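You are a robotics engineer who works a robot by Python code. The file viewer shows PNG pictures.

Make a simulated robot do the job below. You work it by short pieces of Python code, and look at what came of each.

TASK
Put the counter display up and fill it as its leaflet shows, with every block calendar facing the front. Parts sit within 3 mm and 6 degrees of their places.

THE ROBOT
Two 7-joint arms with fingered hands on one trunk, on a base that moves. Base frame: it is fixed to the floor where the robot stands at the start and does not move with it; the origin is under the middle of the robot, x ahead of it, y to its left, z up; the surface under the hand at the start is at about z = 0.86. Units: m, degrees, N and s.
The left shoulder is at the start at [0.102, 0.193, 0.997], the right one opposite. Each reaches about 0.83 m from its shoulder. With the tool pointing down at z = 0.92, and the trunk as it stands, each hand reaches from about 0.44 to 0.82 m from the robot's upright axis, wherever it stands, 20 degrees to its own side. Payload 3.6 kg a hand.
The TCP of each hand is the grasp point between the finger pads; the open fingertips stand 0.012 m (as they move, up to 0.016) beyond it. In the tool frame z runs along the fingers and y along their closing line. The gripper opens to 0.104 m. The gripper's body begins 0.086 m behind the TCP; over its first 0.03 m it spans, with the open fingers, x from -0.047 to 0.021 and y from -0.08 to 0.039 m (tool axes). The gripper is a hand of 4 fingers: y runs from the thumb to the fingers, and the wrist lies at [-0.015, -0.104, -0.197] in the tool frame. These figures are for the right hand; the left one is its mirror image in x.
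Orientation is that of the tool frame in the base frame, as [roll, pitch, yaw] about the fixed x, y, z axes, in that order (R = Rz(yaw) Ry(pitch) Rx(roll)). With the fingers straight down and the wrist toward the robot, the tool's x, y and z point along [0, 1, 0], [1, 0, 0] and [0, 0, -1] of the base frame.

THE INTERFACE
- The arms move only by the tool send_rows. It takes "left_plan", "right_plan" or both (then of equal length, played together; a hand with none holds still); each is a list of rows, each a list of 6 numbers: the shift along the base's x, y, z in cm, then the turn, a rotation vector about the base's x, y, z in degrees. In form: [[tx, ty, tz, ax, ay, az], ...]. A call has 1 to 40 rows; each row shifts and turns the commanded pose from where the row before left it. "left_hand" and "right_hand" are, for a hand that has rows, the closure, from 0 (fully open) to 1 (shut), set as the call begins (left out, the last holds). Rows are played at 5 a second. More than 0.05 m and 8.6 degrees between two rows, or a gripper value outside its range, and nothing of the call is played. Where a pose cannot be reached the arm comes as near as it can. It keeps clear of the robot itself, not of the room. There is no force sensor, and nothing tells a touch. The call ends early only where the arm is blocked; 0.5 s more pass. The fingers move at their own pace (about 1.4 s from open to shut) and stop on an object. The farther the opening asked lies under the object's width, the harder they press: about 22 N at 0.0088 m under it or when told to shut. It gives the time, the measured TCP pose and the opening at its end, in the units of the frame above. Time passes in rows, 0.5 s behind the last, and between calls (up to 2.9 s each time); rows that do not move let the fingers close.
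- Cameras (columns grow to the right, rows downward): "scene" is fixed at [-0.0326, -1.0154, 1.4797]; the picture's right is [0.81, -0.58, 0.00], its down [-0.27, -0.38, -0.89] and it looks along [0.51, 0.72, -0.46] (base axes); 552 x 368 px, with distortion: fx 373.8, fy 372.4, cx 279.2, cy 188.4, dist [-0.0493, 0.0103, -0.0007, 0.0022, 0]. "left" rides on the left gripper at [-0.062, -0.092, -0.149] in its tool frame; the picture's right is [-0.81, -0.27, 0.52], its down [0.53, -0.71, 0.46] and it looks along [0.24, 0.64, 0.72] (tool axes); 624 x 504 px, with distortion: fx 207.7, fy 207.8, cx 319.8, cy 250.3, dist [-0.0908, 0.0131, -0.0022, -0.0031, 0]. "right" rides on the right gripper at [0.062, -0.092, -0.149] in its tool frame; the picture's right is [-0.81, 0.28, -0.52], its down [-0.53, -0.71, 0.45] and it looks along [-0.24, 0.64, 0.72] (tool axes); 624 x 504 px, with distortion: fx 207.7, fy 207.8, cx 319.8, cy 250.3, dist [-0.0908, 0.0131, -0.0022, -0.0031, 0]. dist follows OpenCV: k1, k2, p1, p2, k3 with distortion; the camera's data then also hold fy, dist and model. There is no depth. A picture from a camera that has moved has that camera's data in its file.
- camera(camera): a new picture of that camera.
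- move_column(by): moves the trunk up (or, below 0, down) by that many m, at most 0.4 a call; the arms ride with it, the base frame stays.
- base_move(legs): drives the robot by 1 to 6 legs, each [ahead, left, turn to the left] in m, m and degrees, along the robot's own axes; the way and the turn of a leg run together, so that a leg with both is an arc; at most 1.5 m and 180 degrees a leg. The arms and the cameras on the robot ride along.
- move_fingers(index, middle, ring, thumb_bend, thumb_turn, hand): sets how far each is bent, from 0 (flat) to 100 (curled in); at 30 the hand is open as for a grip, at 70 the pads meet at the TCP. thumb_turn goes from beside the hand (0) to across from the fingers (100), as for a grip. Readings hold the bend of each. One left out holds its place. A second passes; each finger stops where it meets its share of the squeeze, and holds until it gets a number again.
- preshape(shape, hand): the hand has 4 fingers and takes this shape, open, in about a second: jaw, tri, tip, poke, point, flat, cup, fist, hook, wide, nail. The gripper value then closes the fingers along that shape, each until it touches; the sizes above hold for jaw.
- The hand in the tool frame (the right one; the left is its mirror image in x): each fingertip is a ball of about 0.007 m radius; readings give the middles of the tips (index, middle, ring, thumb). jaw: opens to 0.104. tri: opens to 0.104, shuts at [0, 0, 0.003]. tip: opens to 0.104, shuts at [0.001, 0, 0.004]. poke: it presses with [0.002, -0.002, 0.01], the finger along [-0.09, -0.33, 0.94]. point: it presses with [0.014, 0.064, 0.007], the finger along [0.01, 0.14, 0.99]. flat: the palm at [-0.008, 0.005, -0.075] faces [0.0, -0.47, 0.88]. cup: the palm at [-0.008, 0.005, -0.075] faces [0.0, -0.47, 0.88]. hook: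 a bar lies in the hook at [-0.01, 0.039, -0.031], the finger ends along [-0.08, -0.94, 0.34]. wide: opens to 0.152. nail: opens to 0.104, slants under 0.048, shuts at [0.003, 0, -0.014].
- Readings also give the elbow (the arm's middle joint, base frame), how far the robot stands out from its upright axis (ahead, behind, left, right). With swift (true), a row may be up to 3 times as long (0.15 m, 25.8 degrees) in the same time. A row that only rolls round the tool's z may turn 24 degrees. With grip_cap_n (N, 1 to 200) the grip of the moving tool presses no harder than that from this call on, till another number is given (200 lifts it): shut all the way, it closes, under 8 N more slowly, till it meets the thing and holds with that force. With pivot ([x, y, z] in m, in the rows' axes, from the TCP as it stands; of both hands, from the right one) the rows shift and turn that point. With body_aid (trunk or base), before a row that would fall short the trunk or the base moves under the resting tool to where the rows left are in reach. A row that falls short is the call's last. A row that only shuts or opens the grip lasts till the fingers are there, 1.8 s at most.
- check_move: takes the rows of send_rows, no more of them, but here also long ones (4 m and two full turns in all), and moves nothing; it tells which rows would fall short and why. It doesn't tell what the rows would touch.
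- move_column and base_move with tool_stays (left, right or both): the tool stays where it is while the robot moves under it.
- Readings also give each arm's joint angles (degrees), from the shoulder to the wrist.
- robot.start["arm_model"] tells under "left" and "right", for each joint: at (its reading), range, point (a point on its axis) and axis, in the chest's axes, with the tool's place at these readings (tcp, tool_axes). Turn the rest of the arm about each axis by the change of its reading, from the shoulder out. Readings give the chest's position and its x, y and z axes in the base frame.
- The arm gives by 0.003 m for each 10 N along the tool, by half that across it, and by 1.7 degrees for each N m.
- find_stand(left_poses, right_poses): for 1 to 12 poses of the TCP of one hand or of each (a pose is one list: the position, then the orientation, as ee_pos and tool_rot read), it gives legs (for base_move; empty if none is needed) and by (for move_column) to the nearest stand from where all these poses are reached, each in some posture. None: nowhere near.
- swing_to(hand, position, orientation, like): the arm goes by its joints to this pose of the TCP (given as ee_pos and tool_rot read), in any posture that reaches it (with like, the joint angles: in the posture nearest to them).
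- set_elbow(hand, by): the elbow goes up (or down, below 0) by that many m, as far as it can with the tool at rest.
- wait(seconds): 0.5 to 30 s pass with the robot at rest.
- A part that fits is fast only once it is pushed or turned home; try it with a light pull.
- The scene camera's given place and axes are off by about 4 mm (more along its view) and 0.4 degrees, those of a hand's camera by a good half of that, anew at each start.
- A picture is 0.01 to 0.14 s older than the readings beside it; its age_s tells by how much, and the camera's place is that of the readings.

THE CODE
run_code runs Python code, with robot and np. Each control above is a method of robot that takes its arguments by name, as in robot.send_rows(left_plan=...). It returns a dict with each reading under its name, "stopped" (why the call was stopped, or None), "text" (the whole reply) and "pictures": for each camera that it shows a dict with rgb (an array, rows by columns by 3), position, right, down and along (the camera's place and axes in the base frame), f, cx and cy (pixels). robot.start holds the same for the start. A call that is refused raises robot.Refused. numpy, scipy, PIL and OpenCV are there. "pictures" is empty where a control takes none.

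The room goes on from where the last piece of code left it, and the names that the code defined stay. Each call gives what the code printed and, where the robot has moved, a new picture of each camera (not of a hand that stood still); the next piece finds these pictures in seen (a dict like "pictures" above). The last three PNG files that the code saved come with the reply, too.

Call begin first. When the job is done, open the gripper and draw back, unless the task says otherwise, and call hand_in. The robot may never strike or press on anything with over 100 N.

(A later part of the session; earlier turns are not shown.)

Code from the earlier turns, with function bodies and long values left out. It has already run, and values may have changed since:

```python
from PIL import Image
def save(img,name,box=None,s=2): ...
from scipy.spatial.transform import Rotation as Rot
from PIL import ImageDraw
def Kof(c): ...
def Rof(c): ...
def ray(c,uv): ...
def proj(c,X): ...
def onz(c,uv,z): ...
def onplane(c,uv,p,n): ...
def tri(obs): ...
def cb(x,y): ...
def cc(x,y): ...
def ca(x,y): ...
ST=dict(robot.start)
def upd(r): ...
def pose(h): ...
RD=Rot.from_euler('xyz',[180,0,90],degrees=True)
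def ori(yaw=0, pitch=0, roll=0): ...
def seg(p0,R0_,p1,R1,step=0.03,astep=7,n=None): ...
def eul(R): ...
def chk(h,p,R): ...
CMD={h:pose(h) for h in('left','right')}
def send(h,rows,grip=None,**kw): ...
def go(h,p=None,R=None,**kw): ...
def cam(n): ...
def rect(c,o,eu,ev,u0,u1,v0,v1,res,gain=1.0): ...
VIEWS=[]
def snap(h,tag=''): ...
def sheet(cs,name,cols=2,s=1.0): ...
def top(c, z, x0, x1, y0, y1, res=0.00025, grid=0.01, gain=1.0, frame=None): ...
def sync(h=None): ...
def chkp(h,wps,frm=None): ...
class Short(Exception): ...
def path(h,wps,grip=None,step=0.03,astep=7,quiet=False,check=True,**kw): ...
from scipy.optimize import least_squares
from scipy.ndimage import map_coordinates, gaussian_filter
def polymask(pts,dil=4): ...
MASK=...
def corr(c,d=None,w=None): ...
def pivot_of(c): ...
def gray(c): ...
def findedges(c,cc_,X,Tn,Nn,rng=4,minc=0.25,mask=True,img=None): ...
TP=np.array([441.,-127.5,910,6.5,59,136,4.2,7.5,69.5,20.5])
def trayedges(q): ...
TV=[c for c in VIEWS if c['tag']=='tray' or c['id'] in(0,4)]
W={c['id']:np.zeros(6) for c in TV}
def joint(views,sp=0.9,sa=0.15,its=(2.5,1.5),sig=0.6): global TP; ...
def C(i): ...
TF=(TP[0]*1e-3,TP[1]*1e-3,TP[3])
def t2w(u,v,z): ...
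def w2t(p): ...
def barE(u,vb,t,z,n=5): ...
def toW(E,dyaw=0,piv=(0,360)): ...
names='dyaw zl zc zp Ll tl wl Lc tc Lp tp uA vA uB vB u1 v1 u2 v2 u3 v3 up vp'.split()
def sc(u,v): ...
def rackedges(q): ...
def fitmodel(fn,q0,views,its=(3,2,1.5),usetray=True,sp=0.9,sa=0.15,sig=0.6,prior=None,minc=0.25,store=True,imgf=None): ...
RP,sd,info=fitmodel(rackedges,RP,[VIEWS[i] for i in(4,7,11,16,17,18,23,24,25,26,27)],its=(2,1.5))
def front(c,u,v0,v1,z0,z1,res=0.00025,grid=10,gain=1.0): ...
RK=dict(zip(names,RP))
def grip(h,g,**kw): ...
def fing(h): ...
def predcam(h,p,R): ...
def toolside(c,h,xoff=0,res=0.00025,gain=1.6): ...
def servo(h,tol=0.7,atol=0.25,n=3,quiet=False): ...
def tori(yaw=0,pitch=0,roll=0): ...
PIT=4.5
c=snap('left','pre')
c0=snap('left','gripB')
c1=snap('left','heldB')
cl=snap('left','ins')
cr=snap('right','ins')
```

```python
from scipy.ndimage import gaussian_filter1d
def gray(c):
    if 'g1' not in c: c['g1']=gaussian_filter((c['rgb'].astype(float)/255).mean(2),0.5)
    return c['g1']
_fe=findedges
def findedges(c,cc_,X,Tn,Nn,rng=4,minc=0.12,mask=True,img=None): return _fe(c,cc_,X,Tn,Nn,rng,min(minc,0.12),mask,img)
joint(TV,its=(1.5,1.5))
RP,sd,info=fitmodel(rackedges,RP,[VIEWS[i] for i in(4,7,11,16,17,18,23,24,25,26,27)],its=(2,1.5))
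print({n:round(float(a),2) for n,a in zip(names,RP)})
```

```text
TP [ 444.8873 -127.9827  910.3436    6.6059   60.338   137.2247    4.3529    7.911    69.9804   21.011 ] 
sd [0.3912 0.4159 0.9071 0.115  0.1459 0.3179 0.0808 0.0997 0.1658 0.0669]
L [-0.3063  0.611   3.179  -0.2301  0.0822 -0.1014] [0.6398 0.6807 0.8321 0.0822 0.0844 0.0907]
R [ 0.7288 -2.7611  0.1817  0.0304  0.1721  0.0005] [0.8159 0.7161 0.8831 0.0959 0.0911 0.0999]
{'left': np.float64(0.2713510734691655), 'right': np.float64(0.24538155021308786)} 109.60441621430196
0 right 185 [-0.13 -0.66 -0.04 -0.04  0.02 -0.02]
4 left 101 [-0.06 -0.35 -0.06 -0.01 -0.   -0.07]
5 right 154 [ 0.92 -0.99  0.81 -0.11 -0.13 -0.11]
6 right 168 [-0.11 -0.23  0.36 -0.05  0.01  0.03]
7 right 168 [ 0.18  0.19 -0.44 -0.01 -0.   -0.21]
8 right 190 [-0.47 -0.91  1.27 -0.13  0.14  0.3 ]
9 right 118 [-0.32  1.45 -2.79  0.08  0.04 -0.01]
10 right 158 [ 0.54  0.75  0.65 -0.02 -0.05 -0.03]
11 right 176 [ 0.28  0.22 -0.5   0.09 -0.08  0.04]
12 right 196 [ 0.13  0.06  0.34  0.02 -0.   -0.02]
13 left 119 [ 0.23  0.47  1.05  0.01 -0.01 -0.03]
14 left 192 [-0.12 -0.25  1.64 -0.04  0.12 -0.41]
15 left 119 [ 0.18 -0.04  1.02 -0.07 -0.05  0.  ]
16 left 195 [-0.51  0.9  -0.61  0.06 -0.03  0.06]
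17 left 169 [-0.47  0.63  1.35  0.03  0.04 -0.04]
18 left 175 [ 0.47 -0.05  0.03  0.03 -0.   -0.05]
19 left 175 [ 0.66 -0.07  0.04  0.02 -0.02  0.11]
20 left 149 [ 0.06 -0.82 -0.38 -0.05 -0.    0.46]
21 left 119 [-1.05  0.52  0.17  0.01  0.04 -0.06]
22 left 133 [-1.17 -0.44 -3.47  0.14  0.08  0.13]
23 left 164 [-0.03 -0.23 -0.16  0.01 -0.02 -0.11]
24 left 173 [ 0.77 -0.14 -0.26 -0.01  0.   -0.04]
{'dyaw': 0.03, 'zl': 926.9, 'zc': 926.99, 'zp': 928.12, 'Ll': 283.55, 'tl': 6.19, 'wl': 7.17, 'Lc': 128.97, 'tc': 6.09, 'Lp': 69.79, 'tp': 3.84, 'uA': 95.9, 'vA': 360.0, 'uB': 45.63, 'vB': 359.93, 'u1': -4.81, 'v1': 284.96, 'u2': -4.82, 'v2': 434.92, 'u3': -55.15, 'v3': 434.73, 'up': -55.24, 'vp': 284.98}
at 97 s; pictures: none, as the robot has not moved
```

```python
TP[4]=60.05; TP[5]=136.95; TP[6]=4.95; TP[7]=7.35
MT=Rot.from_euler('z',TP[3],degrees=True).as_matrix(); OT=np.array([TP[0],TP[1],0])
def T2W(X): return (np.array(X)@MT.T+OT)*1e-3
def W2T(X): return (np.array(X)*1e3-OT)@MT
def plate(L,t,H,slots=(),up=True,sw=7.3,sd=30):
    """object frame: origin at the middle of the bottom edge; x thickness, y length, z up. returns boxes, edge samples"""
    ys=[-L/2]+[s+k*sw/2 for s in slots for k in(-1,1)]+[L/2]
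    B=[]
    for i in range(len(ys)-1):
        z0,z1=(0,H) if i%2==0 else ((0,H-sd) if up else (sd,H))
        B.append([[-t/2,ys[i],z0],[t/2,ys[i+1],z1]])
    if not slots: prof=[(-L/2,0),(L/2,0),(L/2,H),(-L/2,H)]
    else:
        prof=[(-L/2,H),(-L/2,0)] if not up else [(-L/2,0),(-L/2,H)]
        e,b=(H,H-sd) if up else (0,sd)
        for s in slots: prof+=[(s-sw/2,e),(s-sw/2,b),(s+sw/2,b),(s+sw/2,e)]
        prof+=[(L/2,e),(L/2,H-e)]
    S=[]
    for i,p in enumerate(prof):
        q=prof[(i+1)%len(prof)]
        for x in(-t/2,t/2): S.append(((x,*p),(x,*q)))
        S.append(((-t/2,*p),(t/2,*p)))
    return np.array(B),samples(S),S
def samples(S,sp=5.0):
    E=[]
    for a,b in S:
        a=np.array(a,float);b=np.array(b,float);l=np.linalg.norm(b-a); m=min(2.0,0.3*l); n=max(2,int(min((l-2*m)/sp,22))+1)
        if 10<l<70: n=max(n,8)
        for s in np.linspace(m,l-m,n): E.append([*(a+(b-a)*s/l),*((b-a)/l)])
    return np.array(E)
def hidden(o,X,B,shr=0.05):
    """o camera, X points, B boxes (same frame)"""
    if len(B)==0: return np.zeros(len(X),bool)
    D=X-o; D=np.where(np.abs(D)<1e-9,1e-9,D)
    t0=(B[None,:,0]+shr-o)/D[:,None]; t1=(B[None,:,1]-shr-o)/D[:,None]
    tn=np.minimum(t0,t1).max(2); tf=np.maximum(t0,t1).min(2)
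    return ((tn<tf)&(tn<1-1e-4)&(tf>0)).any(1)
def objR(q): return Rot.from_rotvec(q[3:6],degrees=True).as_matrix()
def col(c):
    if 'c1' not in c: c['c1']=gaussian_filter(c['rgb'].astype(float)/255,(0.5,0.5,0))
    return c['c1']
MASK2={'left':polymask([(337,290),(333,268),(312,232),(277,205),(259,192),(200,207),(130,230),(90,212),(0,198),(0,504),(60,504),(150,420),(186,365),(215,345),(242,303),(270,314),(295,325),(315,316),(335,308)],3)}
MASK2['right']=np.ascontiguousarray(np.roll(MASK2['left'][:,::-1],16,axis=1)); MASK2['right'][:,:16]=False
def handmask(c):
    if c['hand']=='scene': return None
    w=c.get('w',0.1); 
    return MASK[c['hand']] if w>0.08 else (MASK2[c['hand']] if w<0.02 else MASK[c['hand']]|MASK2[c['hand']])
def snap(h,tag=''):
    c=dict(cam(h)); c['hand']=h; c['tag']=tag; c['tcp'],c['Rt']=pose(h); c['id']=len(VIEWS); c['w']=ST[h+'_gripper_width']; c['cmd']=CMD[h]
    o='left' if h=='right' else 'right'; c['other']=pose(o); VIEWS.append(c); return c
def otherhand(c,X):
    """points (world) hidden by the other hand, roughly"""
    if 'other' not in c: return np.zeros(len(X),bool)
    p,R=c['other']; M=R.as_matrix(); sx=1 if c['hand']=='left' else -1
    B=np.array([[[-18,-30,-25],[18,-3.5,12]],[[-18,3.5,-25],[18,42,12]],[[-40,-60,-90],[26,50,-25]],[[-55,-130,-230],[40,42,-90]]],float)
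    if sx<0: B[:,:,0]=-B[:,::-1,0]
    return hidden((c['position']-p)@M*1e3,(X-p)@M*1e3,B)
def coledges(c,k,X,Tn,rng,ming=0.012):
    g=col(c); uv=proj(k,X); t=proj(k,X+Tn*1e-4)-uv; tl=np.linalg.norm(t,axis=1); t/=tl[:,None]+1e-12; n=np.stack([-t[:,1],t[:,0]],1)
    Y=(X-k['position'])@Rof(k).T; H,Wd=g.shape[:2]
    ok=(Y[:,2]>0.02)&(np.hypot(Y[:,0],Y[:,1])<2.3*Y[:,2])&(uv[:,0]>rng+2)&(uv[:,0]<Wd-3-rng)&(uv[:,1]>rng+2)&(uv[:,1]<H-3-rng)&(tl>0.02)
    mk=handmask(c)
    if mk is not None: ok&=~mk[np.clip(uv[:,1].astype(int),0,H-1),np.clip(uv[:,0].astype(int),0,Wd-1)]
    idx=np.where(ok)[0]
    if len(idx)==0: return idx,np.zeros((0,2)),np.zeros((0,2))
    s=np.arange(-rng-1,rng+1.01,0.25); Pp=uv[idx,None,:]+s[None,:,None]*n[idx,None,:]; G=0
    for ch in range(3):
        pr=sum(map_coordinates(g[...,ch],[Pp[...,1]+j*t[idx,None,1],Pp[...,0]+j*t[idx,None,0]],order=1,mode='nearest') for j in(-1,0,1))/3
        G=G+(gaussian_filter1d(pr,2.0,axis=1,order=1,mode='nearest')*4)**2
    G=np.sqrt(G); pk=np.zeros_like(G,bool); pk[:,1:-1]=(G[:,1:-1]>=G[:,:-2])&(G[:,1:-1]>=G[:,2:]); pk[:,:4]=False; pk[:,-4:]=False
    sc=np.where(pk&(G>ming),np.sqrt(G)*np.exp(-0.5*(s/(0.8*rng))**2),0); kk=sc.argmax(1); r=np.arange(len(idx)); good=sc[r,kk]>0; kk=np.clip(kk,1,len(s)-2)
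    a,b,d=G[r,kk-1],G[r,kk],G[r,kk+1]; sf=s[kk]+0.25*np.clip(0.5*(a-d)/(a-2*b+d-1e-12),-1,1)
    return idx[good],(uv[idx]+sf[:,None]*n[idx])[good],n[idx][good]
PLACED=[]  # boxes in the tray frame
def fitobj(model,q0,views,its=(5,3,2,1.5,1.5),prior=(4,4,4,3,3,3),usetray=True,occ=None,sp=0.8,sa=0.15,sig=0.6,verbose=True,moves=None):
    B,E,_=model; q=np.array(q0,float); q0=q.copy(); ws=[W.get(c['id'],np.zeros(6)).copy() for c in views]
    XT,TT,NT=trayedges(TP); XTt=W2T(XT); OB=np.array(PLACED+(occ or [])).reshape(-1,2,3)
    WALL=np.array([[[-68,-145,860],[-65,145,910]],[[-68,-145,860],[70,-142,910]],[[-68,142,860],[70,145,910]],[[75,-145,860],[78,145,933]]],float)
    for rng in its:
        obs=[];ob2=[]
        for c,w in zip(views,ws):
            k=corr(c,None,w); ot=W2T(k['position']); M=objR(q); oo=(ot-q[:3])@M; Xt=E[:,:3]@M.T+q[:3]; Xw=T2W(Xt)
            vis=np.where(~hidden(oo,E[:,:3],B)&~hidden(ot,Xt,np.r_[OB,WALL])&~otherhand(c,Xw))[0]
            i,uv,n=coledges(c,k,Xw[vis],E[vis,3:]@M.T@MT.T,rng); obs.append((vis[i],uv,n))
            vis=np.where(~hidden(oo,(XTt-q[:3])@M,B,-2)&~hidden(ot,XTt,OB,-1.0)&~otherhand(c,XT))[0]
            i,uv,n=findedges(c,k,XT[vis],TT[vis],NT[vis],min(rng,2.5),mask=handmask(c)) if usetray and len(vis) else (np.zeros(0,int),np.zeros((0,2)),np.zeros((0,2))); ob2.append((vis[i],uv,n))
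        def f(x):
            Xw=T2W(E[:,:3]@objR(x).T+x[:3]); r=[]
            for j,c in enumerate(views):
                w=x[6+6*j:12+6*j]; k=corr(c,None,w); X=np.r_[Xw[obs[j][0]],XT[ob2[j][0]]]
                e=((proj(k,X)-np.r_[obs[j][1],ob2[j][1]])*np.r_[obs[j][2],ob2[j][2]]).sum(1) if len(X) else np.zeros(0)
                s0=0.3 if rng<2.5 else 1.0
                r+=[np.sign(e)*np.sqrt(s0*s0*np.log1p((e/s0)**2))/sig,w[:3]/sp,w[3:]/sa]
            return np.concatenate(r+[(x[:6]-q0)/np.array(prior)])
        s=least_squares(f,np.r_[q,np.concatenate(ws)],x_scale='jac',max_nfev=15); q=s.x[:6]; ws=[s.x[6+6*j:12+6*j] for j in range(len(views))]
    sd=np.sqrt(np.diag(np.linalg.inv(s.jac.T@s.jac)))[:6]
    for c,w in zip(views,ws): W[c['id']]=w
    if verbose: print('q',np.round(q,2),'sd',np.round(sd,2),[(c['id'],len(o[0]),len(o2[0]),np.round(w,1).tolist()) for c,o,o2,w in zip(views,obs,ob2,ws)],'cost/n %.2f'%(s.cost/len(s.fun)))
    return q
def overlay(c,items,box=None,s=4,tray=True,margin=25):
    k=C(c); P_=[]
    for model,q in items:
        B,E,S=model; M=objR(q); oo=(W2T(k['position'])-q[:3])@M; E=samples(S,3.0); v=~hidden(oo,E[:,:3],B)
        P_.append(proj(k,T2W(E[v,:3]@M.T+q[:3])))
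    P_=np.concatenate(P_) if P_ else np.zeros((0,2)); H,Wd=c['rgb'].shape[:2]
    if box is None:
        Q=P_[(P_[:,0]>0)&(P_[:,0]<Wd)&(P_[:,1]>0)&(P_[:,1]<H)]
        box=(int(max(0,Q[:,0].min()-margin)),int(max(0,Q[:,1].min()-margin)),int(min(Wd,Q[:,0].max()+margin)),int(min(H,Q[:,1].max()+margin)))
    im=Image.fromarray(c['rgb']).crop(box); im=im.resize((int(im.width*s),int(im.height*s)),Image.BICUBIC); d=ImageDraw.Draw(im)
    for pts,cl_ in((P_,(0,255,0)),(proj(k,trayedges(TP)[0]) if tray else [],(255,0,255))):
        for u,v in pts:
            a,b=(u+0.5-box[0])*s,(v+0.5-box[1])*s; d.rectangle([a-1,b-1,a,b],fill=cl_)
    return im
LONG=plate(283,6,60,(-70,0,70),True); CROSS=plate(129,6,60,(-21,21),False)
cl=snap('left','ins'); cr=snap('right','ins')
q=fitobj(LONG,[21,0,928,0,0,0],[cl,cr])
fitobj(LONG,q,[cl]); fitobj(LONG,q,[cr]); q=fitobj(LONG,q,[cl,cr])
overlay(cl,[(LONG,q)],s=4.5).save('a.png'); overlay(cr,[(LONG,q)],s=5).save('b.png')
```

```text
q [ 19.19   0.75 929.59   0.18   0.36   2.15] sd [0.15 0.15 0.27 0.13 0.17 0.07] [(37, 164, 103, [0.6, 0.4, 0.2, 0.1, -0.0, 0.0]), (38, 86, 100, [-0.6, 0.3, -0.6, -0.1, 0.1, 0.1])] cost/n 0.05
q [ 19.24   0.78 929.61   0.14   0.32   2.16] sd [0.18 0.19 0.31 0.15 0.23 0.09] [(37, 164, 103, [0.6, 0.4, 0.3, 0.0, -0.0, 0.0])] cost/n 0.05
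q [ 17.84   0.5  936.59   2.66   0.24   2.65] sd [0.34 0.44 1.17 0.53 0.25 0.18] [(38, 93, 99, [-0.7, 0.3, -0.7, -0.1, 0.0, 0.1])] cost/n 0.06
q [ 19.19   0.76 929.6    0.18   0.36   2.15] sd [0.15 0.15 0.27 0.13 0.17 0.07] [(37, 164, 103, [0.6, 0.4, 0.2, 0.1, -0.0, 0.0]), (38, 86, 100, [-0.6, 0.3, -0.6, -0.1, 0.1, 0.1])] cost/n 0.05
at 97 s; pictures: a.png, b.png
```

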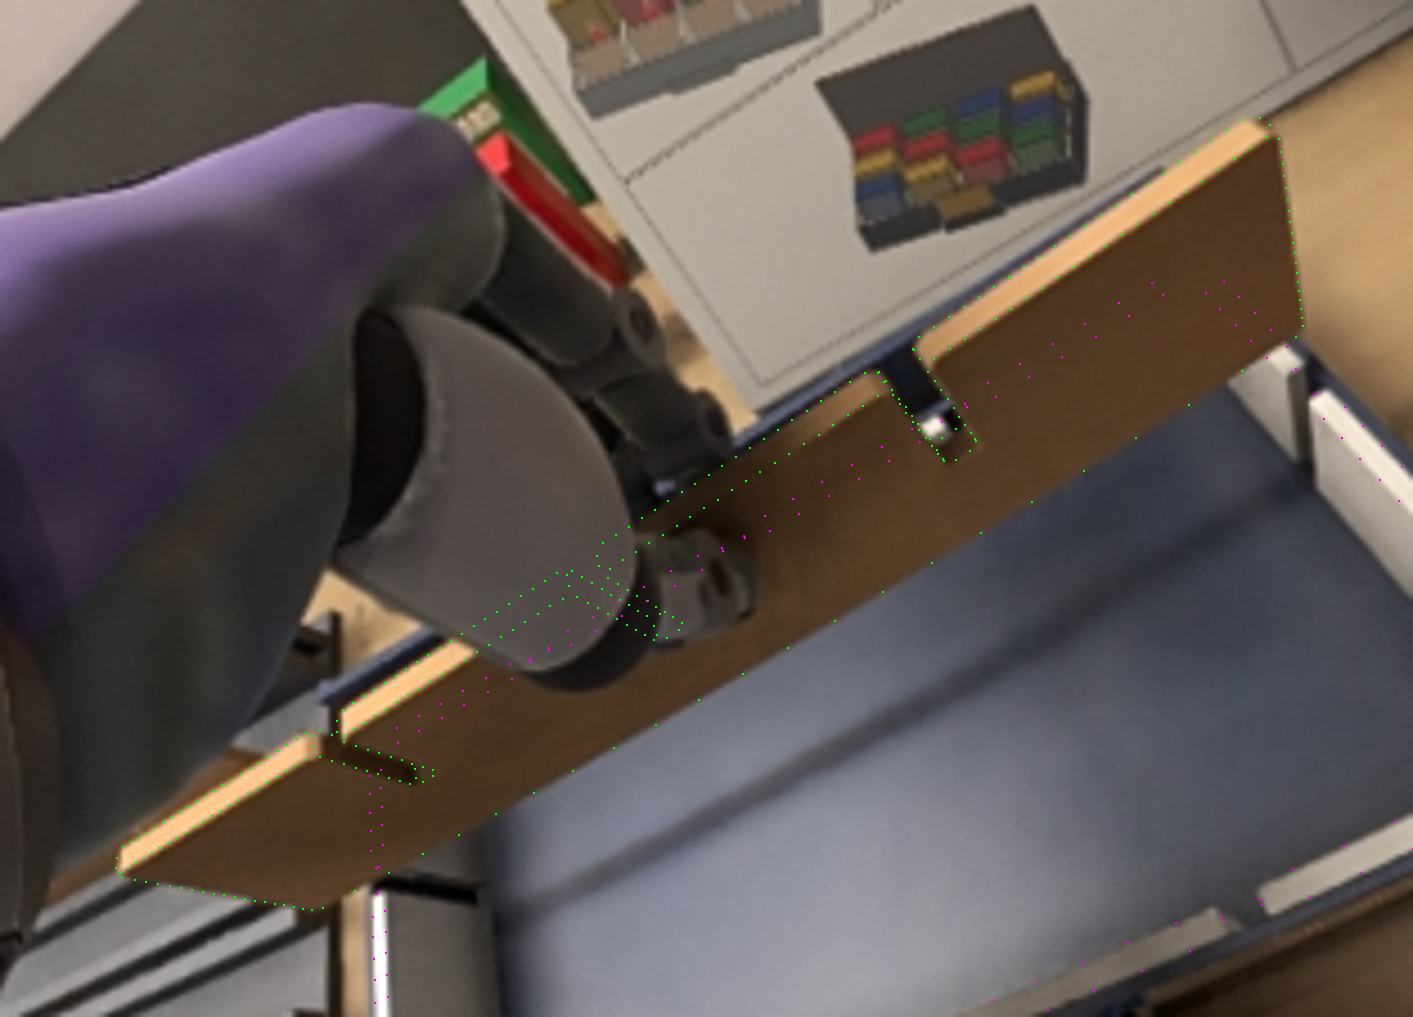

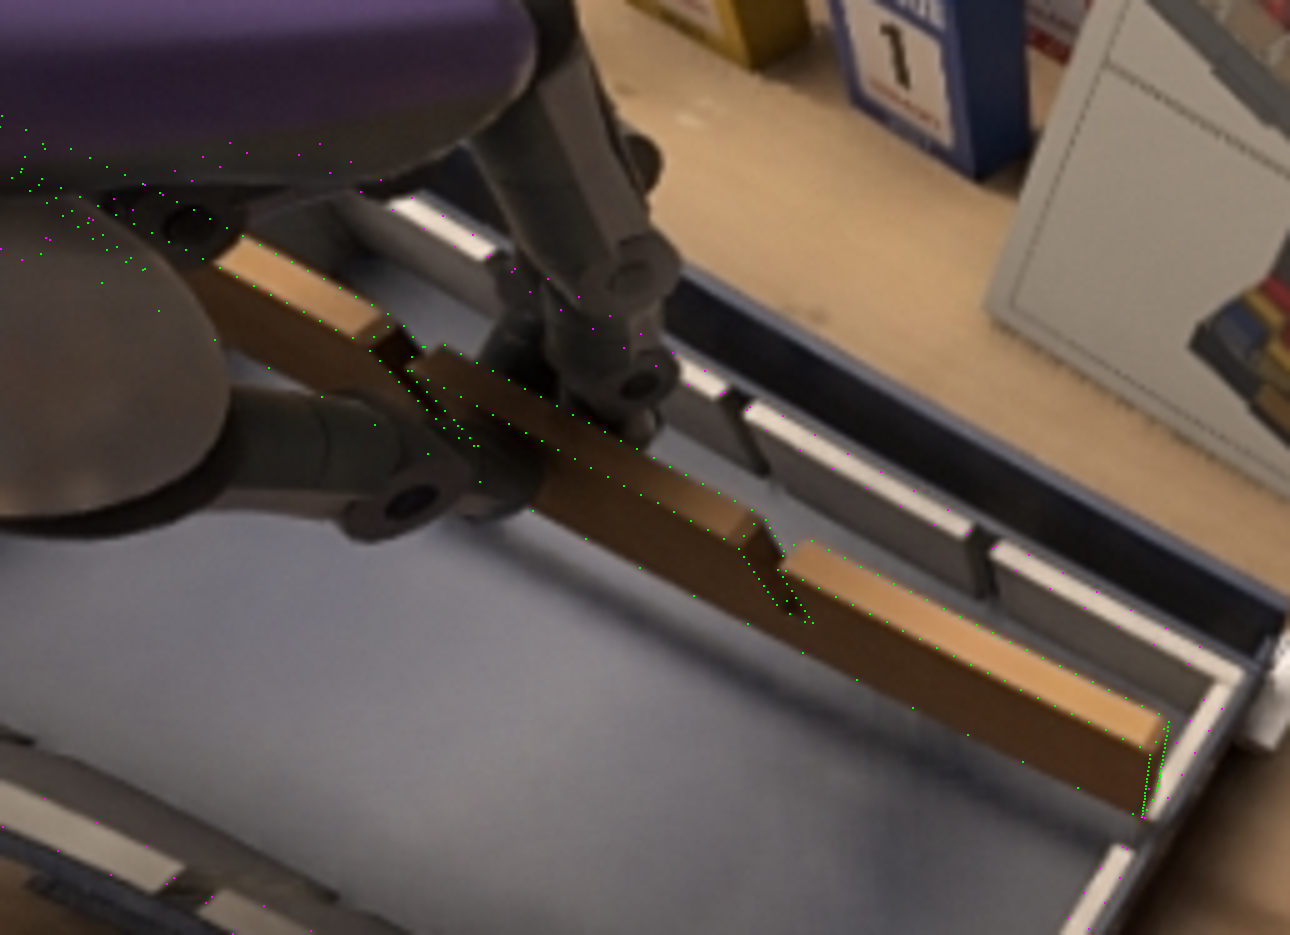

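```python
for H in(52,54,56,58,60,62):
    m=plate(283,6,H,(-70,0,70),True,sd=H/2)
    W[cl['id']]=np.zeros(6);W[cr['id']]=np.zeros(6)
    q1=np.array([19.2-(60-H)*0.45,0.75,929.6+60-H,0.2,(60-H)*0.45,2.15])
    print(H); q1=fitobj(m,q1,[cl,cr],its=(3,2,1.5,1.5))
save(cl['rgb'],'a.png',(430,220,490,280),16); save(cl['rgb'],'b.png',(190,330,290,400),12); save(cr['rgb'],'c.png',(180,290,270,370),12)
```

```text
52
q [ 15.57   0.09 936.5   -0.22   5.18   1.92] sd [0.21 0.18 0.31 0.16 0.24 0.11] [(37, 159, 103, [0.5, 0.2, 0.1, 0.1, -0.1, 0.0]), (38, 83, 100, [-0.6, 0.4, -0.6, -0.1, 0.1, 0.1])] cost/n 0.08
54
q [ 18.33   0.59 934.98   0.19   1.62   2.17] sd [0.19 0.15 0.29 0.13 0.23 0.08] [(37, 154, 102, [0.5, 0.2, 0.2, 0.1, -0.1, 0.0]), (38, 92, 100, [-0.5, 0.4, -0.6, -0.1, 0.1, 0.1])] cost/n 0.07
56
q [ 17.73   0.55 932.73   0.15   2.31   2.17] sd [0.21 0.15 0.27 0.13 0.24 0.09] [(37, 168, 103, [0.5, 0.2, 0.2, 0.1, -0.1, 0.0]), (38, 92, 100, [-0.4, 0.4, -0.6, -0.1, 0.2, 0.1])] cost/n 0.07
58
q [ 18.62   0.69 931.07   0.19   1.15   2.18] sd [0.17 0.14 0.27 0.13 0.19 0.08] [(37, 164, 103, [0.5, 0.3, 0.2, 0.1, -0.1, 0.0]), (38, 90, 100, [-0.5, 0.4, -0.6, -0.1, 0.1, 0.1])] cost/n 0.06
60
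q [ 19.19   0.76 929.6    0.18   0.36   2.15] sd [0.15 0.15 0.27 0.13 0.17 0.07] [(37, 164, 103, [0.6, 0.4, 0.2, 0.1, -0.0, 0.0]), (38, 86, 100, [-0.6, 0.3, -0.6, -0.1, 0.1, 0.1])] cost/n 0.05
62
q [ 19.8    0.85 928.13   0.2   -0.46   2.16] sd [0.18 0.16 0.29 0.14 0.21 0.08] [(37, 160, 104, [0.6, 0.5, 0.2, 0.0, 0.0, 0.0]), (38, 83, 100, [-0.8, 0.3, -0.7, -0.0, 0.0, 0.1])] cost/n 0.06
at 97 s; pictures: a.png, b.png, c.png
```

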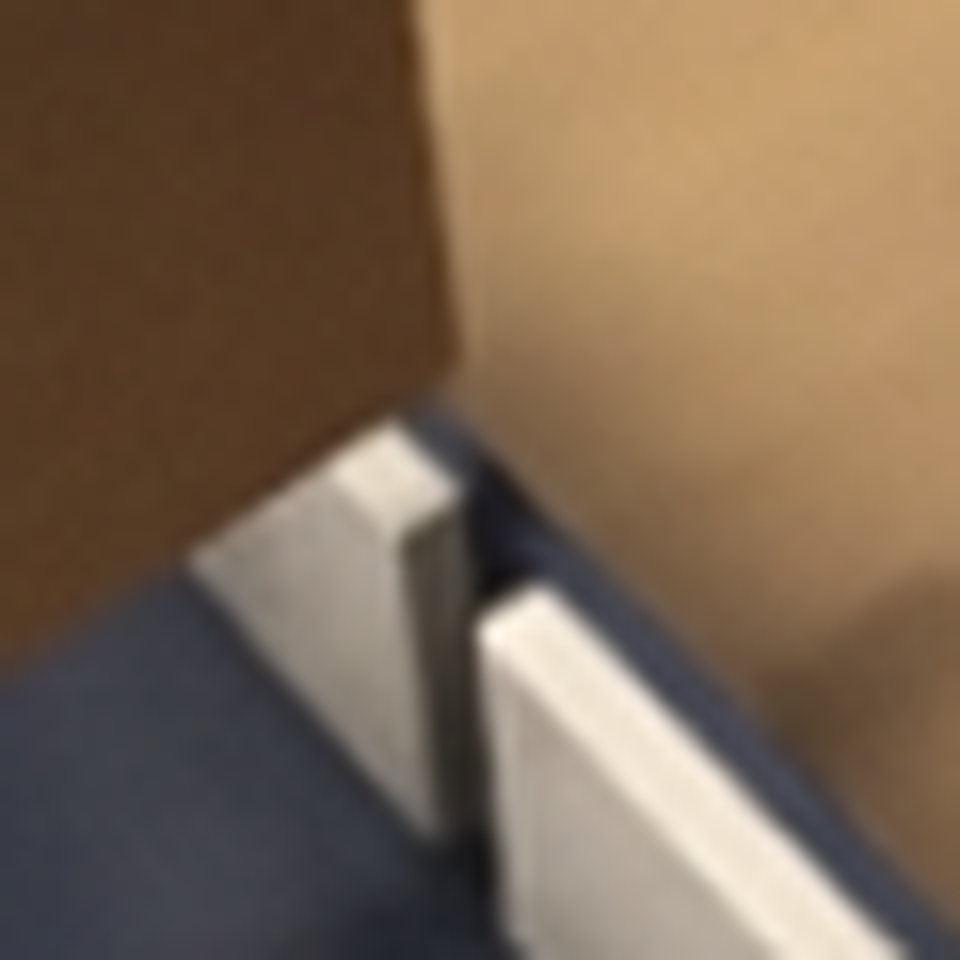

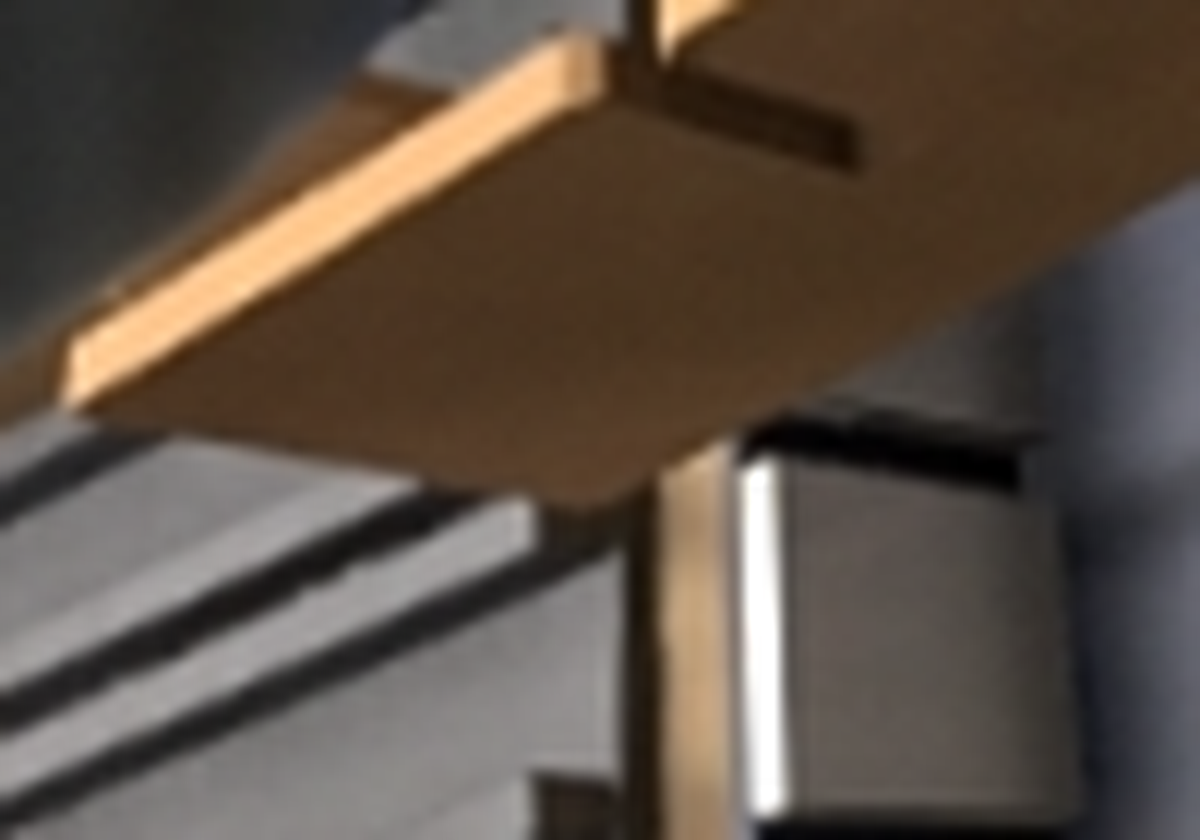

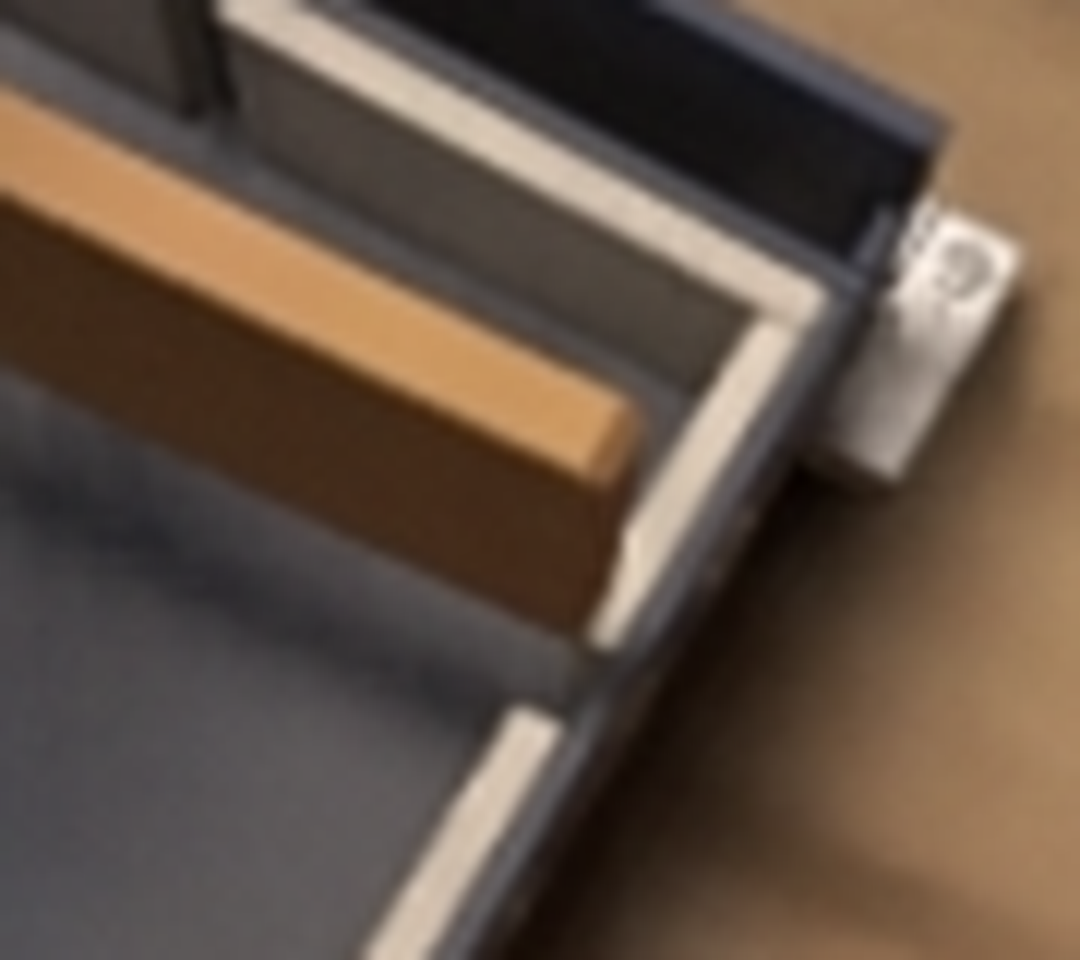

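```python
RT=Rot.from_matrix(MT)
def objmove(h,q,qt,step=0.004,**kw):
    """move the tool so that the held object goes from tray pose q to qt"""
    p,R=CMD[h]; Q=RT*Rot.from_rotvec(qt[3:6],degrees=True)*Rot.from_rotvec(q[3:6],degrees=True).inv()*RT.inv()
    pn=T2W(qt[:3])+Q.apply(p-T2W(q[:3])); kw.setdefault('quiet',True)
    return go(h,pn,Q*R,step=step,**kw)
def meas(model,q,hs=('left','right'),its=(3,2,1.5,1.5),**kw):
    global LAST
    LAST=[snap(h,'ins') for h in hs]; return fitobj(model,q,LAST,its=its,**kw)
def ends(q,L,ax=1):
    M=objR(q); print('  ends',np.round(q[:3]-M[:,1]*L/2,1),np.round(q[:3]+M[:,1]*L/2,1))
q=np.array([19.0,0.75,930,0.18,0.6,2.15])
qt=np.array([21,1.5,916,1.2,0,0.]); objmove('left',q,qt)
go('right',[0.575,-0.29,1.0],ori(10,0,10))
q=meas(LONG,qt); ends(q,283)
overlay(LAST[0],[(LONG,q)],s=4.5).save('a.png'); overlay(LAST[1],[(LONG,q)],s=5).save('b.png')
```

```text
right at [ 0.5744 -0.2892  0.9987] [-179.7, -10.1, 99.9] err mm [-0.6  0.8 -1.3] deg [ 0.   0.3 -0. ] w 0.1036 j [ 100   47  -45   74 -109   76 -170]
q [ 20.5    1.67 915.91   0.66   0.72  -0.58] sd [0.17 0.15 0.26 0.12 0.2  0.07] [(39, 161, 101, [0.6, -0.2, 0.1, 0.0, -0.0, -0.1]), (40, 58, 83, [0.0, -0.2, 0.3, -0.0, 0.1, 0.0])] cost/n 0.05
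  ends [  19.1 -139.8  914.3] [ 21.9 143.2 917.5]
at 99 s; pictures: scene, right, left, a.png, b.png
```

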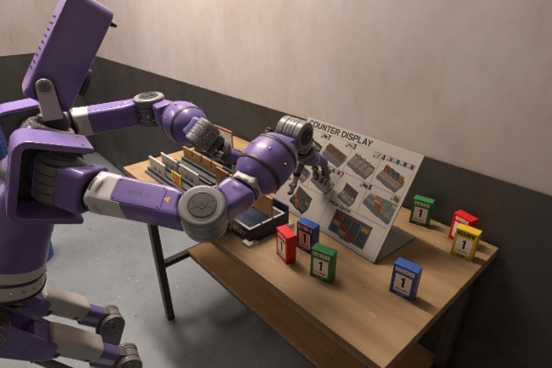

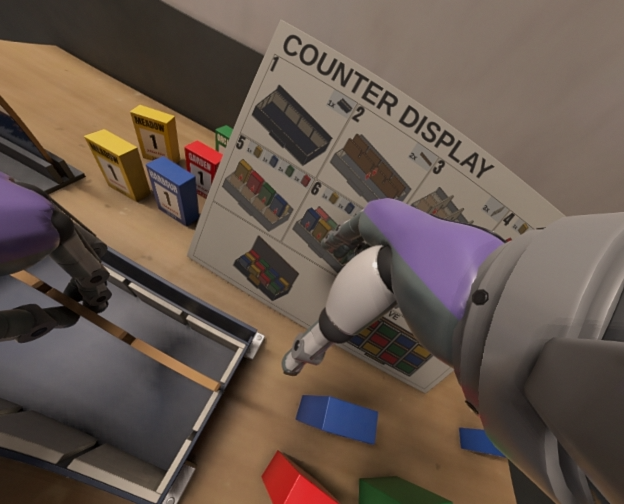

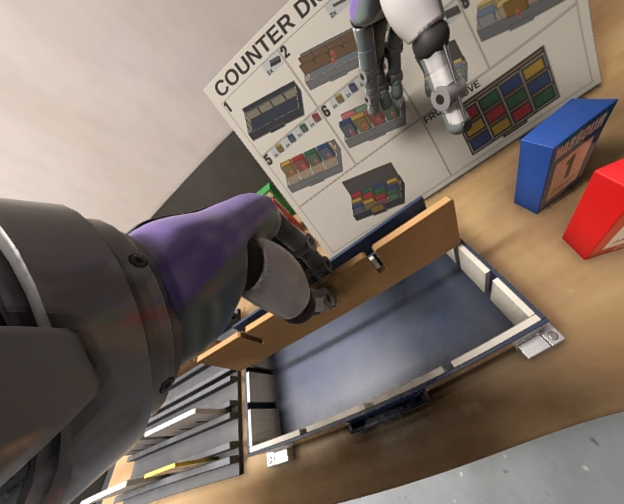

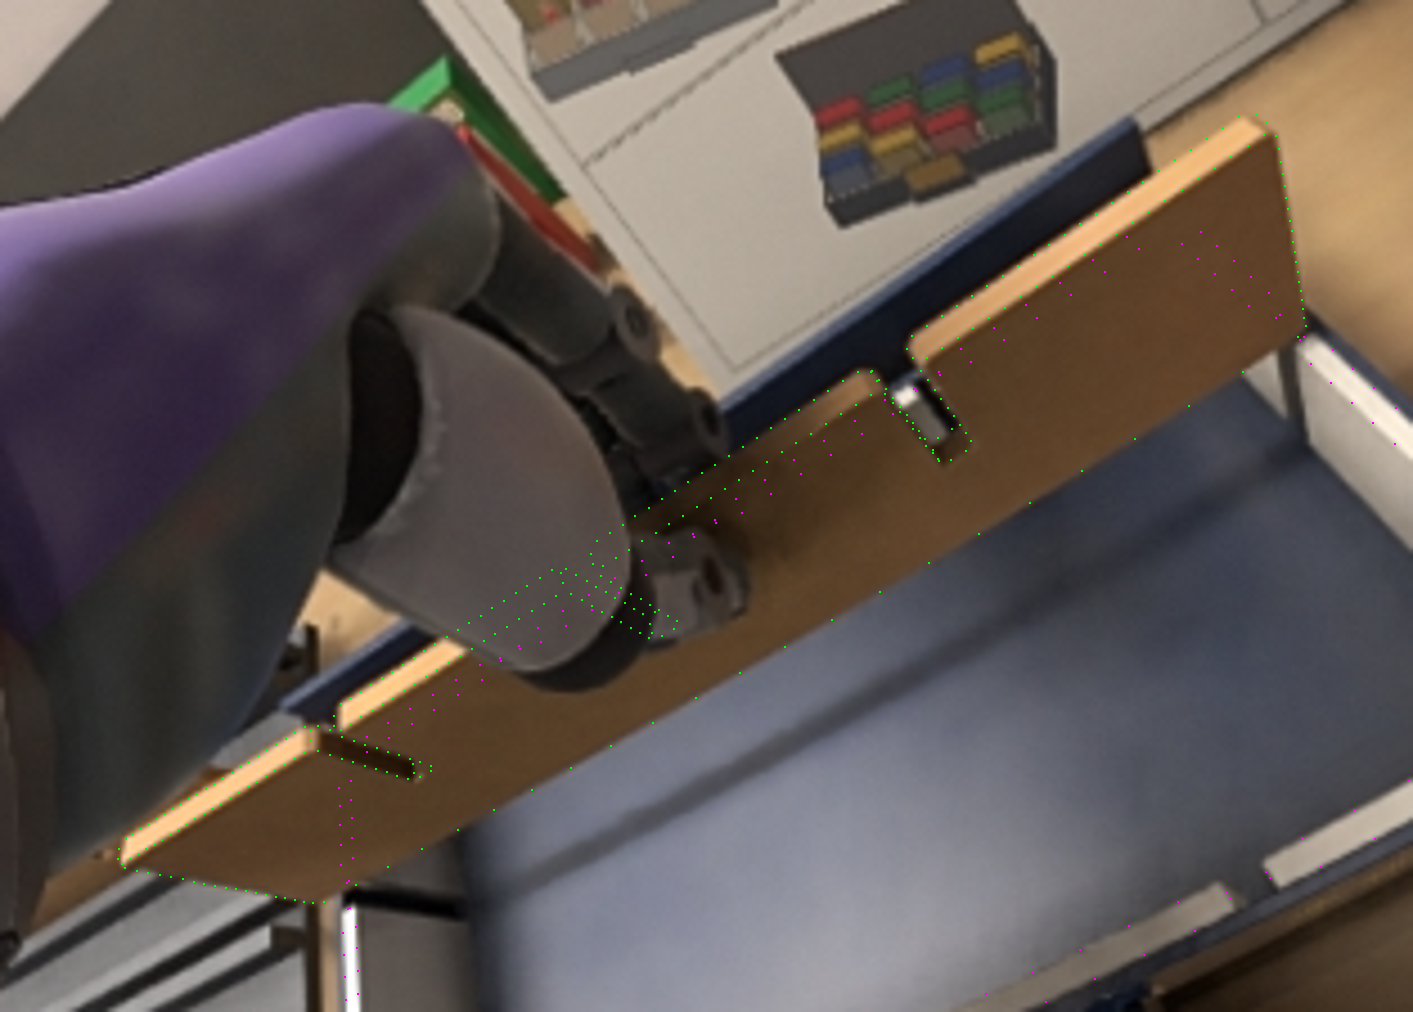

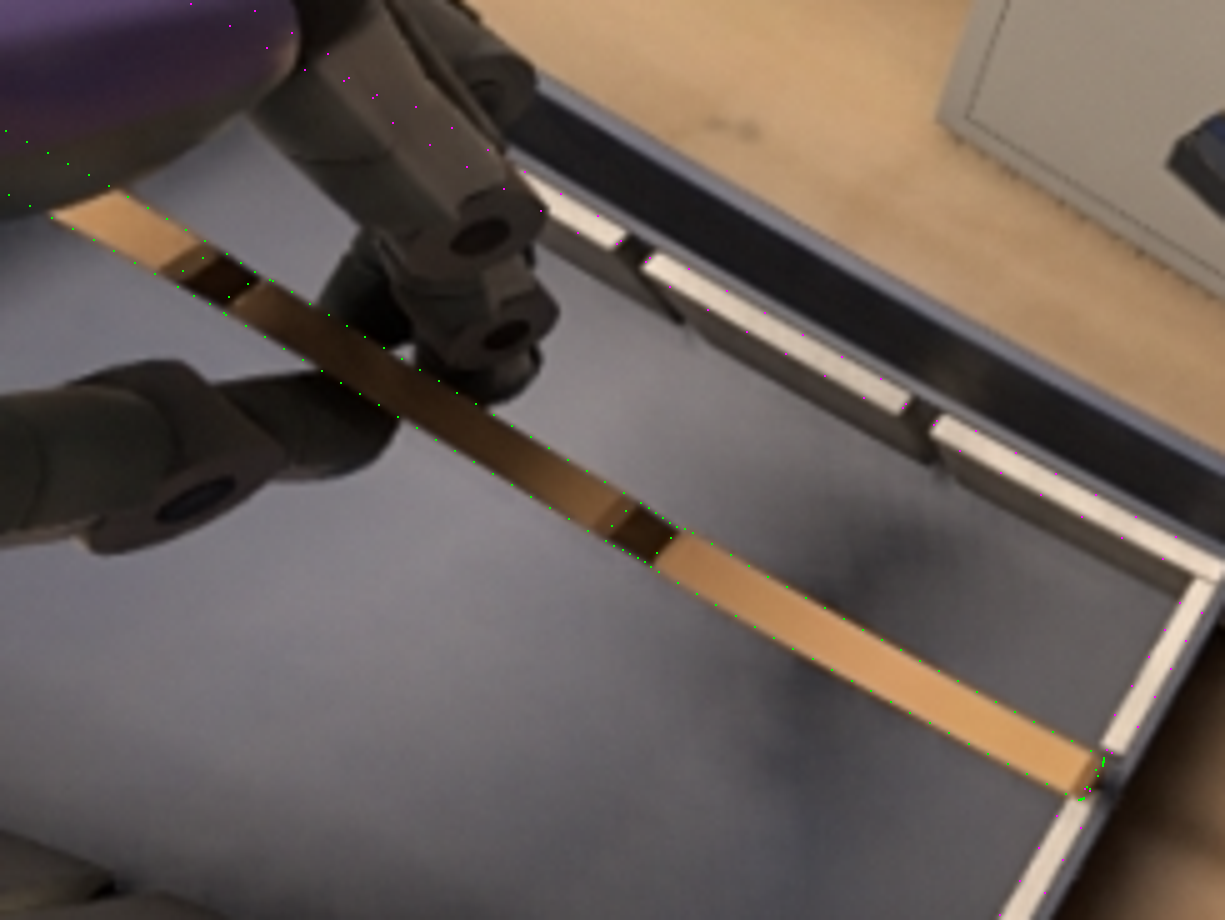

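```python
qt=np.array([21,1.5,915.5,1.3,0.3,0.]); objmove('left',q,qt); q=meas(LONG,qt); ends(q,283)
if abs(q[0]-21)>0.4 or abs(q[5])>0.15:
    objmove('left',q,qt); q=meas(LONG,qt); ends(q,283)
overlay(LAST[1],[(LONG,q)],box=(150,330,260,430),s=9).save('b.png')
```

```text
q [ 20.21   0.59 915.06   1.28   0.27  -0.11] sd [0.17 0.14 0.25 0.12 0.2  0.07] [(41, 161, 101, [0.2, -1.6, 0.1, 0.0, -0.0, -0.1]), (42, 58, 82, [0.0, -0.3, 0.3, -0.1, 0.1, 0.0])] cost/n 0.05
  ends [  19.9 -140.9  911.9] [ 20.5 142.1 918.2]
q [ 21.7    1.39 915.8    1.24   0.26  -0.05] sd [0.17 0.15 0.26 0.13 0.2  0.07] [(43, 162, 101, [0.4, -1.0, -0.3, 0.0, -0.0, -0.0]), (44, 57, 83, [-0.1, -0.3, 0.3, -0.1, 0.1, 0.0])] cost/n 0.05
  ends [  21.6 -140.1  912.7] [ 21.8 142.9 918.9]
at 100 s; pictures: scene, b.png
```

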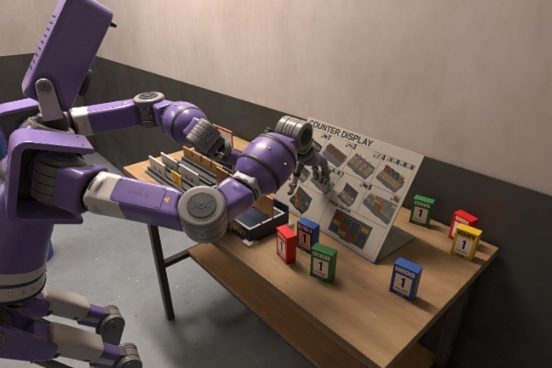

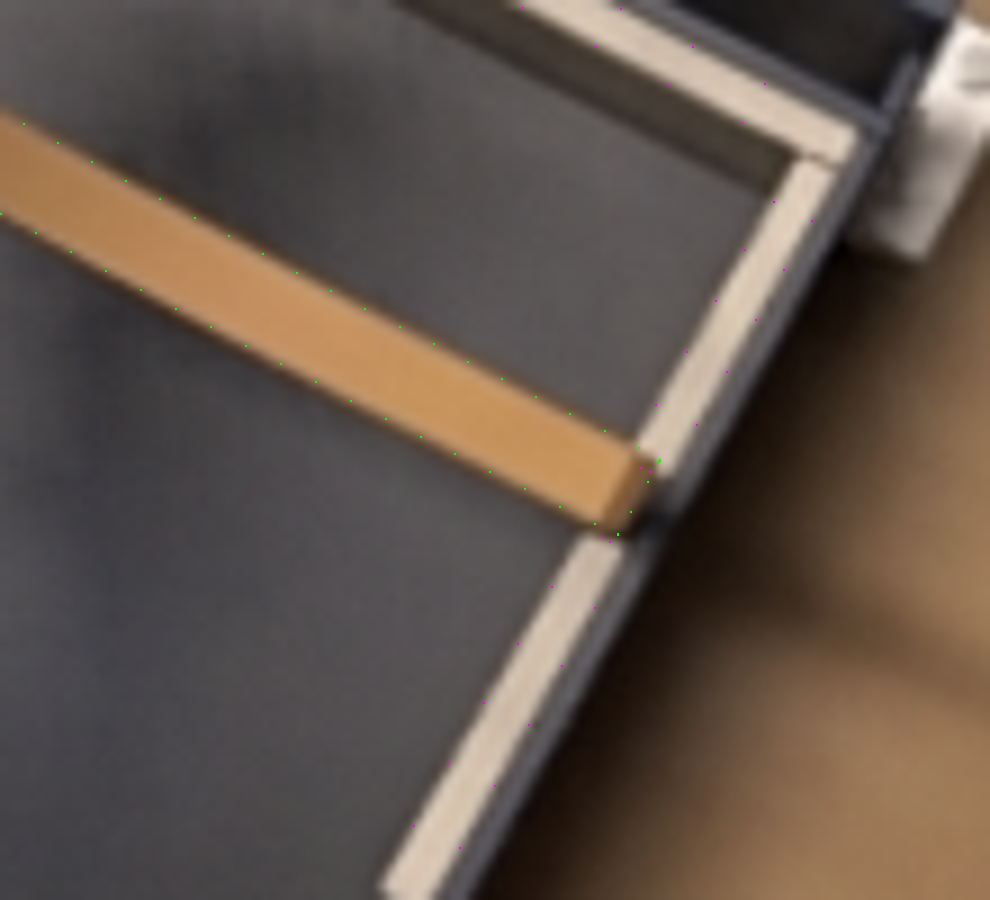

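```python
qt=np.array([21.1,1.3,910.3,1.24,0.26,0.]); objmove('left',q,qt,step=0.002); q=meas(LONG,qt); ends(q,283)
overlay(LAST[0],[(LONG,q)],s=4.5).save('a.png')
```

```text
q [ 21.08   1.85 911.28   0.95   0.03  -0.03] sd [0.18 0.14 0.25 0.12 0.2  0.07] [(45, 166, 98, [-0.3, -0.4, 0.4, 0.1, 0.0, -0.1]), (46, 58, 83, [0.0, -0.3, 0.3, -0.1, 0.1, 0.0])] cost/n 0.05
  ends [  21.  -139.6  908.9] [ 21.1 143.3 913.6]
at 101 s; pictures: scene, left, a.png
```

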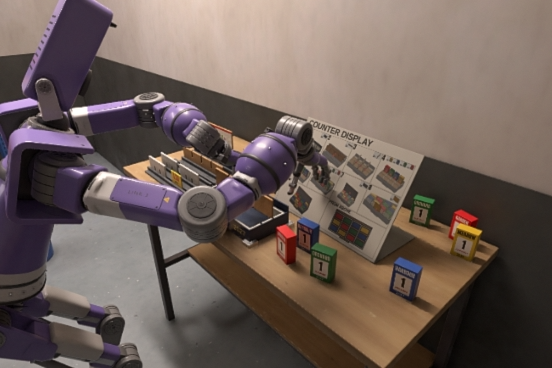

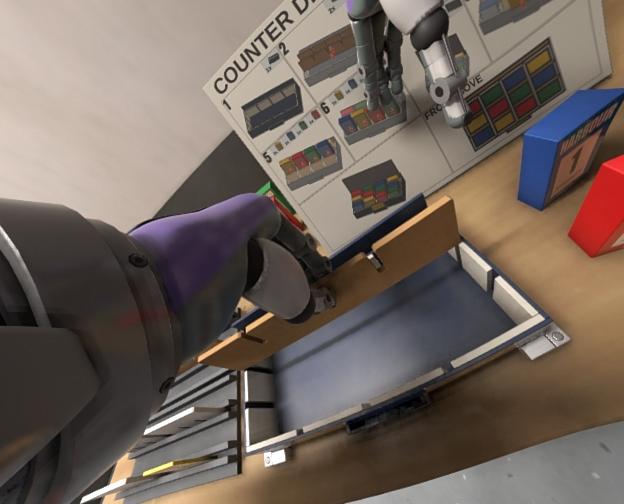

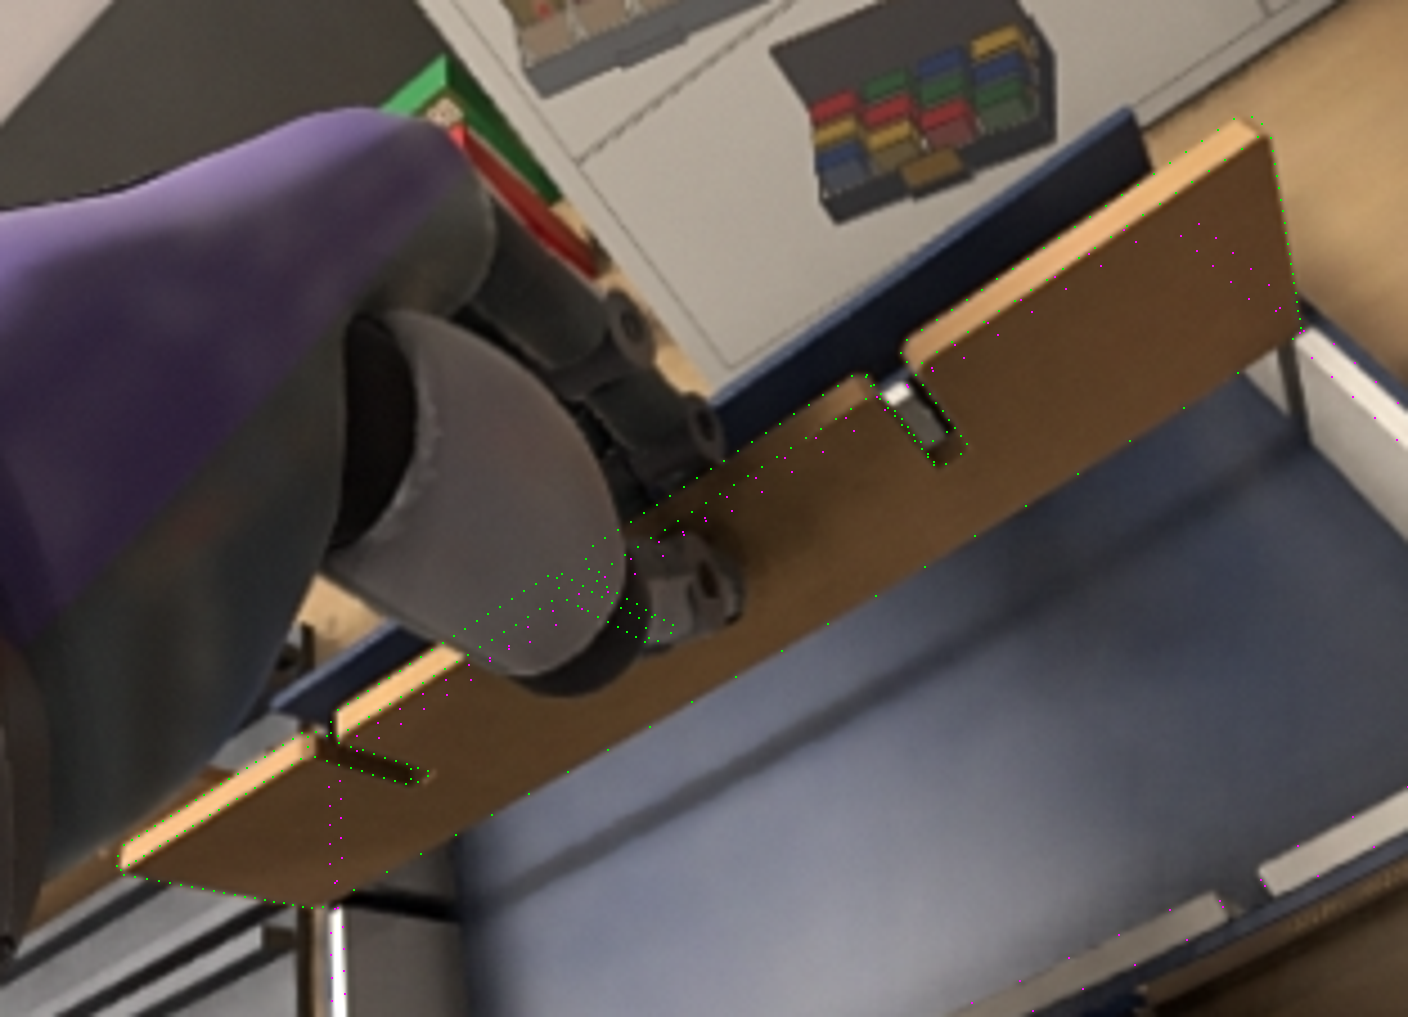

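```python
def inhand(q,c):
    w=W[c['id']]; Rt=Rot.from_rotvec(w[3:],degrees=True)*c['Rt']; p=c['tcp']+w[:3]*1e-3
    a=Rt.inv().apply(T2W(q[:3])-p)*1e3; b=((Rt*RD.inv()).inv()*RT*Rot.from_rotvec(q[3:],degrees=True)).as_rotvec(degrees=True)
    print('  in hand',np.round(a,1),np.round(b,2)); return np.r_[a,b]
inhand(np.array([21.7,1.39,915.8,1.24,0.26,-0.05]),VIEWS[43]); inhand(q,LAST[0])
qt=np.array([21.0,0.0,909.5,1.1,0.0,0.]); objmove('left',q,qt,step=0.002); q=meas(LONG,qt); ends(q,283); inhand(q,LAST[0])
qt=np.array([21.0,0.0,904.5,0.6,0.0,0.]); objmove('left',q,qt,step=0.002); q=meas(LONG,qt); ends(q,283); inhand(q,LAST[0])
overlay(LAST[0],[(LONG,q)],s=4.5).save('a.png')
```

```text
in hand [18.9 -6.  48.5] [-0.53  5.64  1.48]
  in hand [17.7 -4.7 48.9] [-0.98  5.37  1.58]
q [ 21.33  -0.3  908.93   1.22   0.15  -0.16] sd [0.17 0.14 0.25 0.12 0.2  0.07] [(47, 161, 99, [-0.0, 0.3, -0.3, 0.0, -0.0, 0.0]), (48, 58, 83, [0.0, -0.4, 0.3, -0.1, 0.1, -0.0])] cost/n 0.05
  ends [  20.9 -141.8  905.9] [ 21.7 141.2 911.9]
  in hand [16.9 -5.2 48.2] [-0.64  5.53  1.33]
q [ 20.1   -0.69 907.64   0.02   0.24   0.19] sd [0.32 0.19 0.31 0.15 0.37 0.09] [(49, 128, 99, [0.5, -0.0, 1.4, 0.0, -0.0, -0.0]), (50, 53, 83, [0.0, -0.2, 0.3, -0.0, 0.1, 0.0])] cost/n 0.10
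  ends [  20.6 -142.2  907.6] [ 19.6 140.8 907.7]
  in hand [16.7 -5.8 47. ] [-1.54  5.99  1.68]
at 103 s; pictures: scene, left, a.png
```

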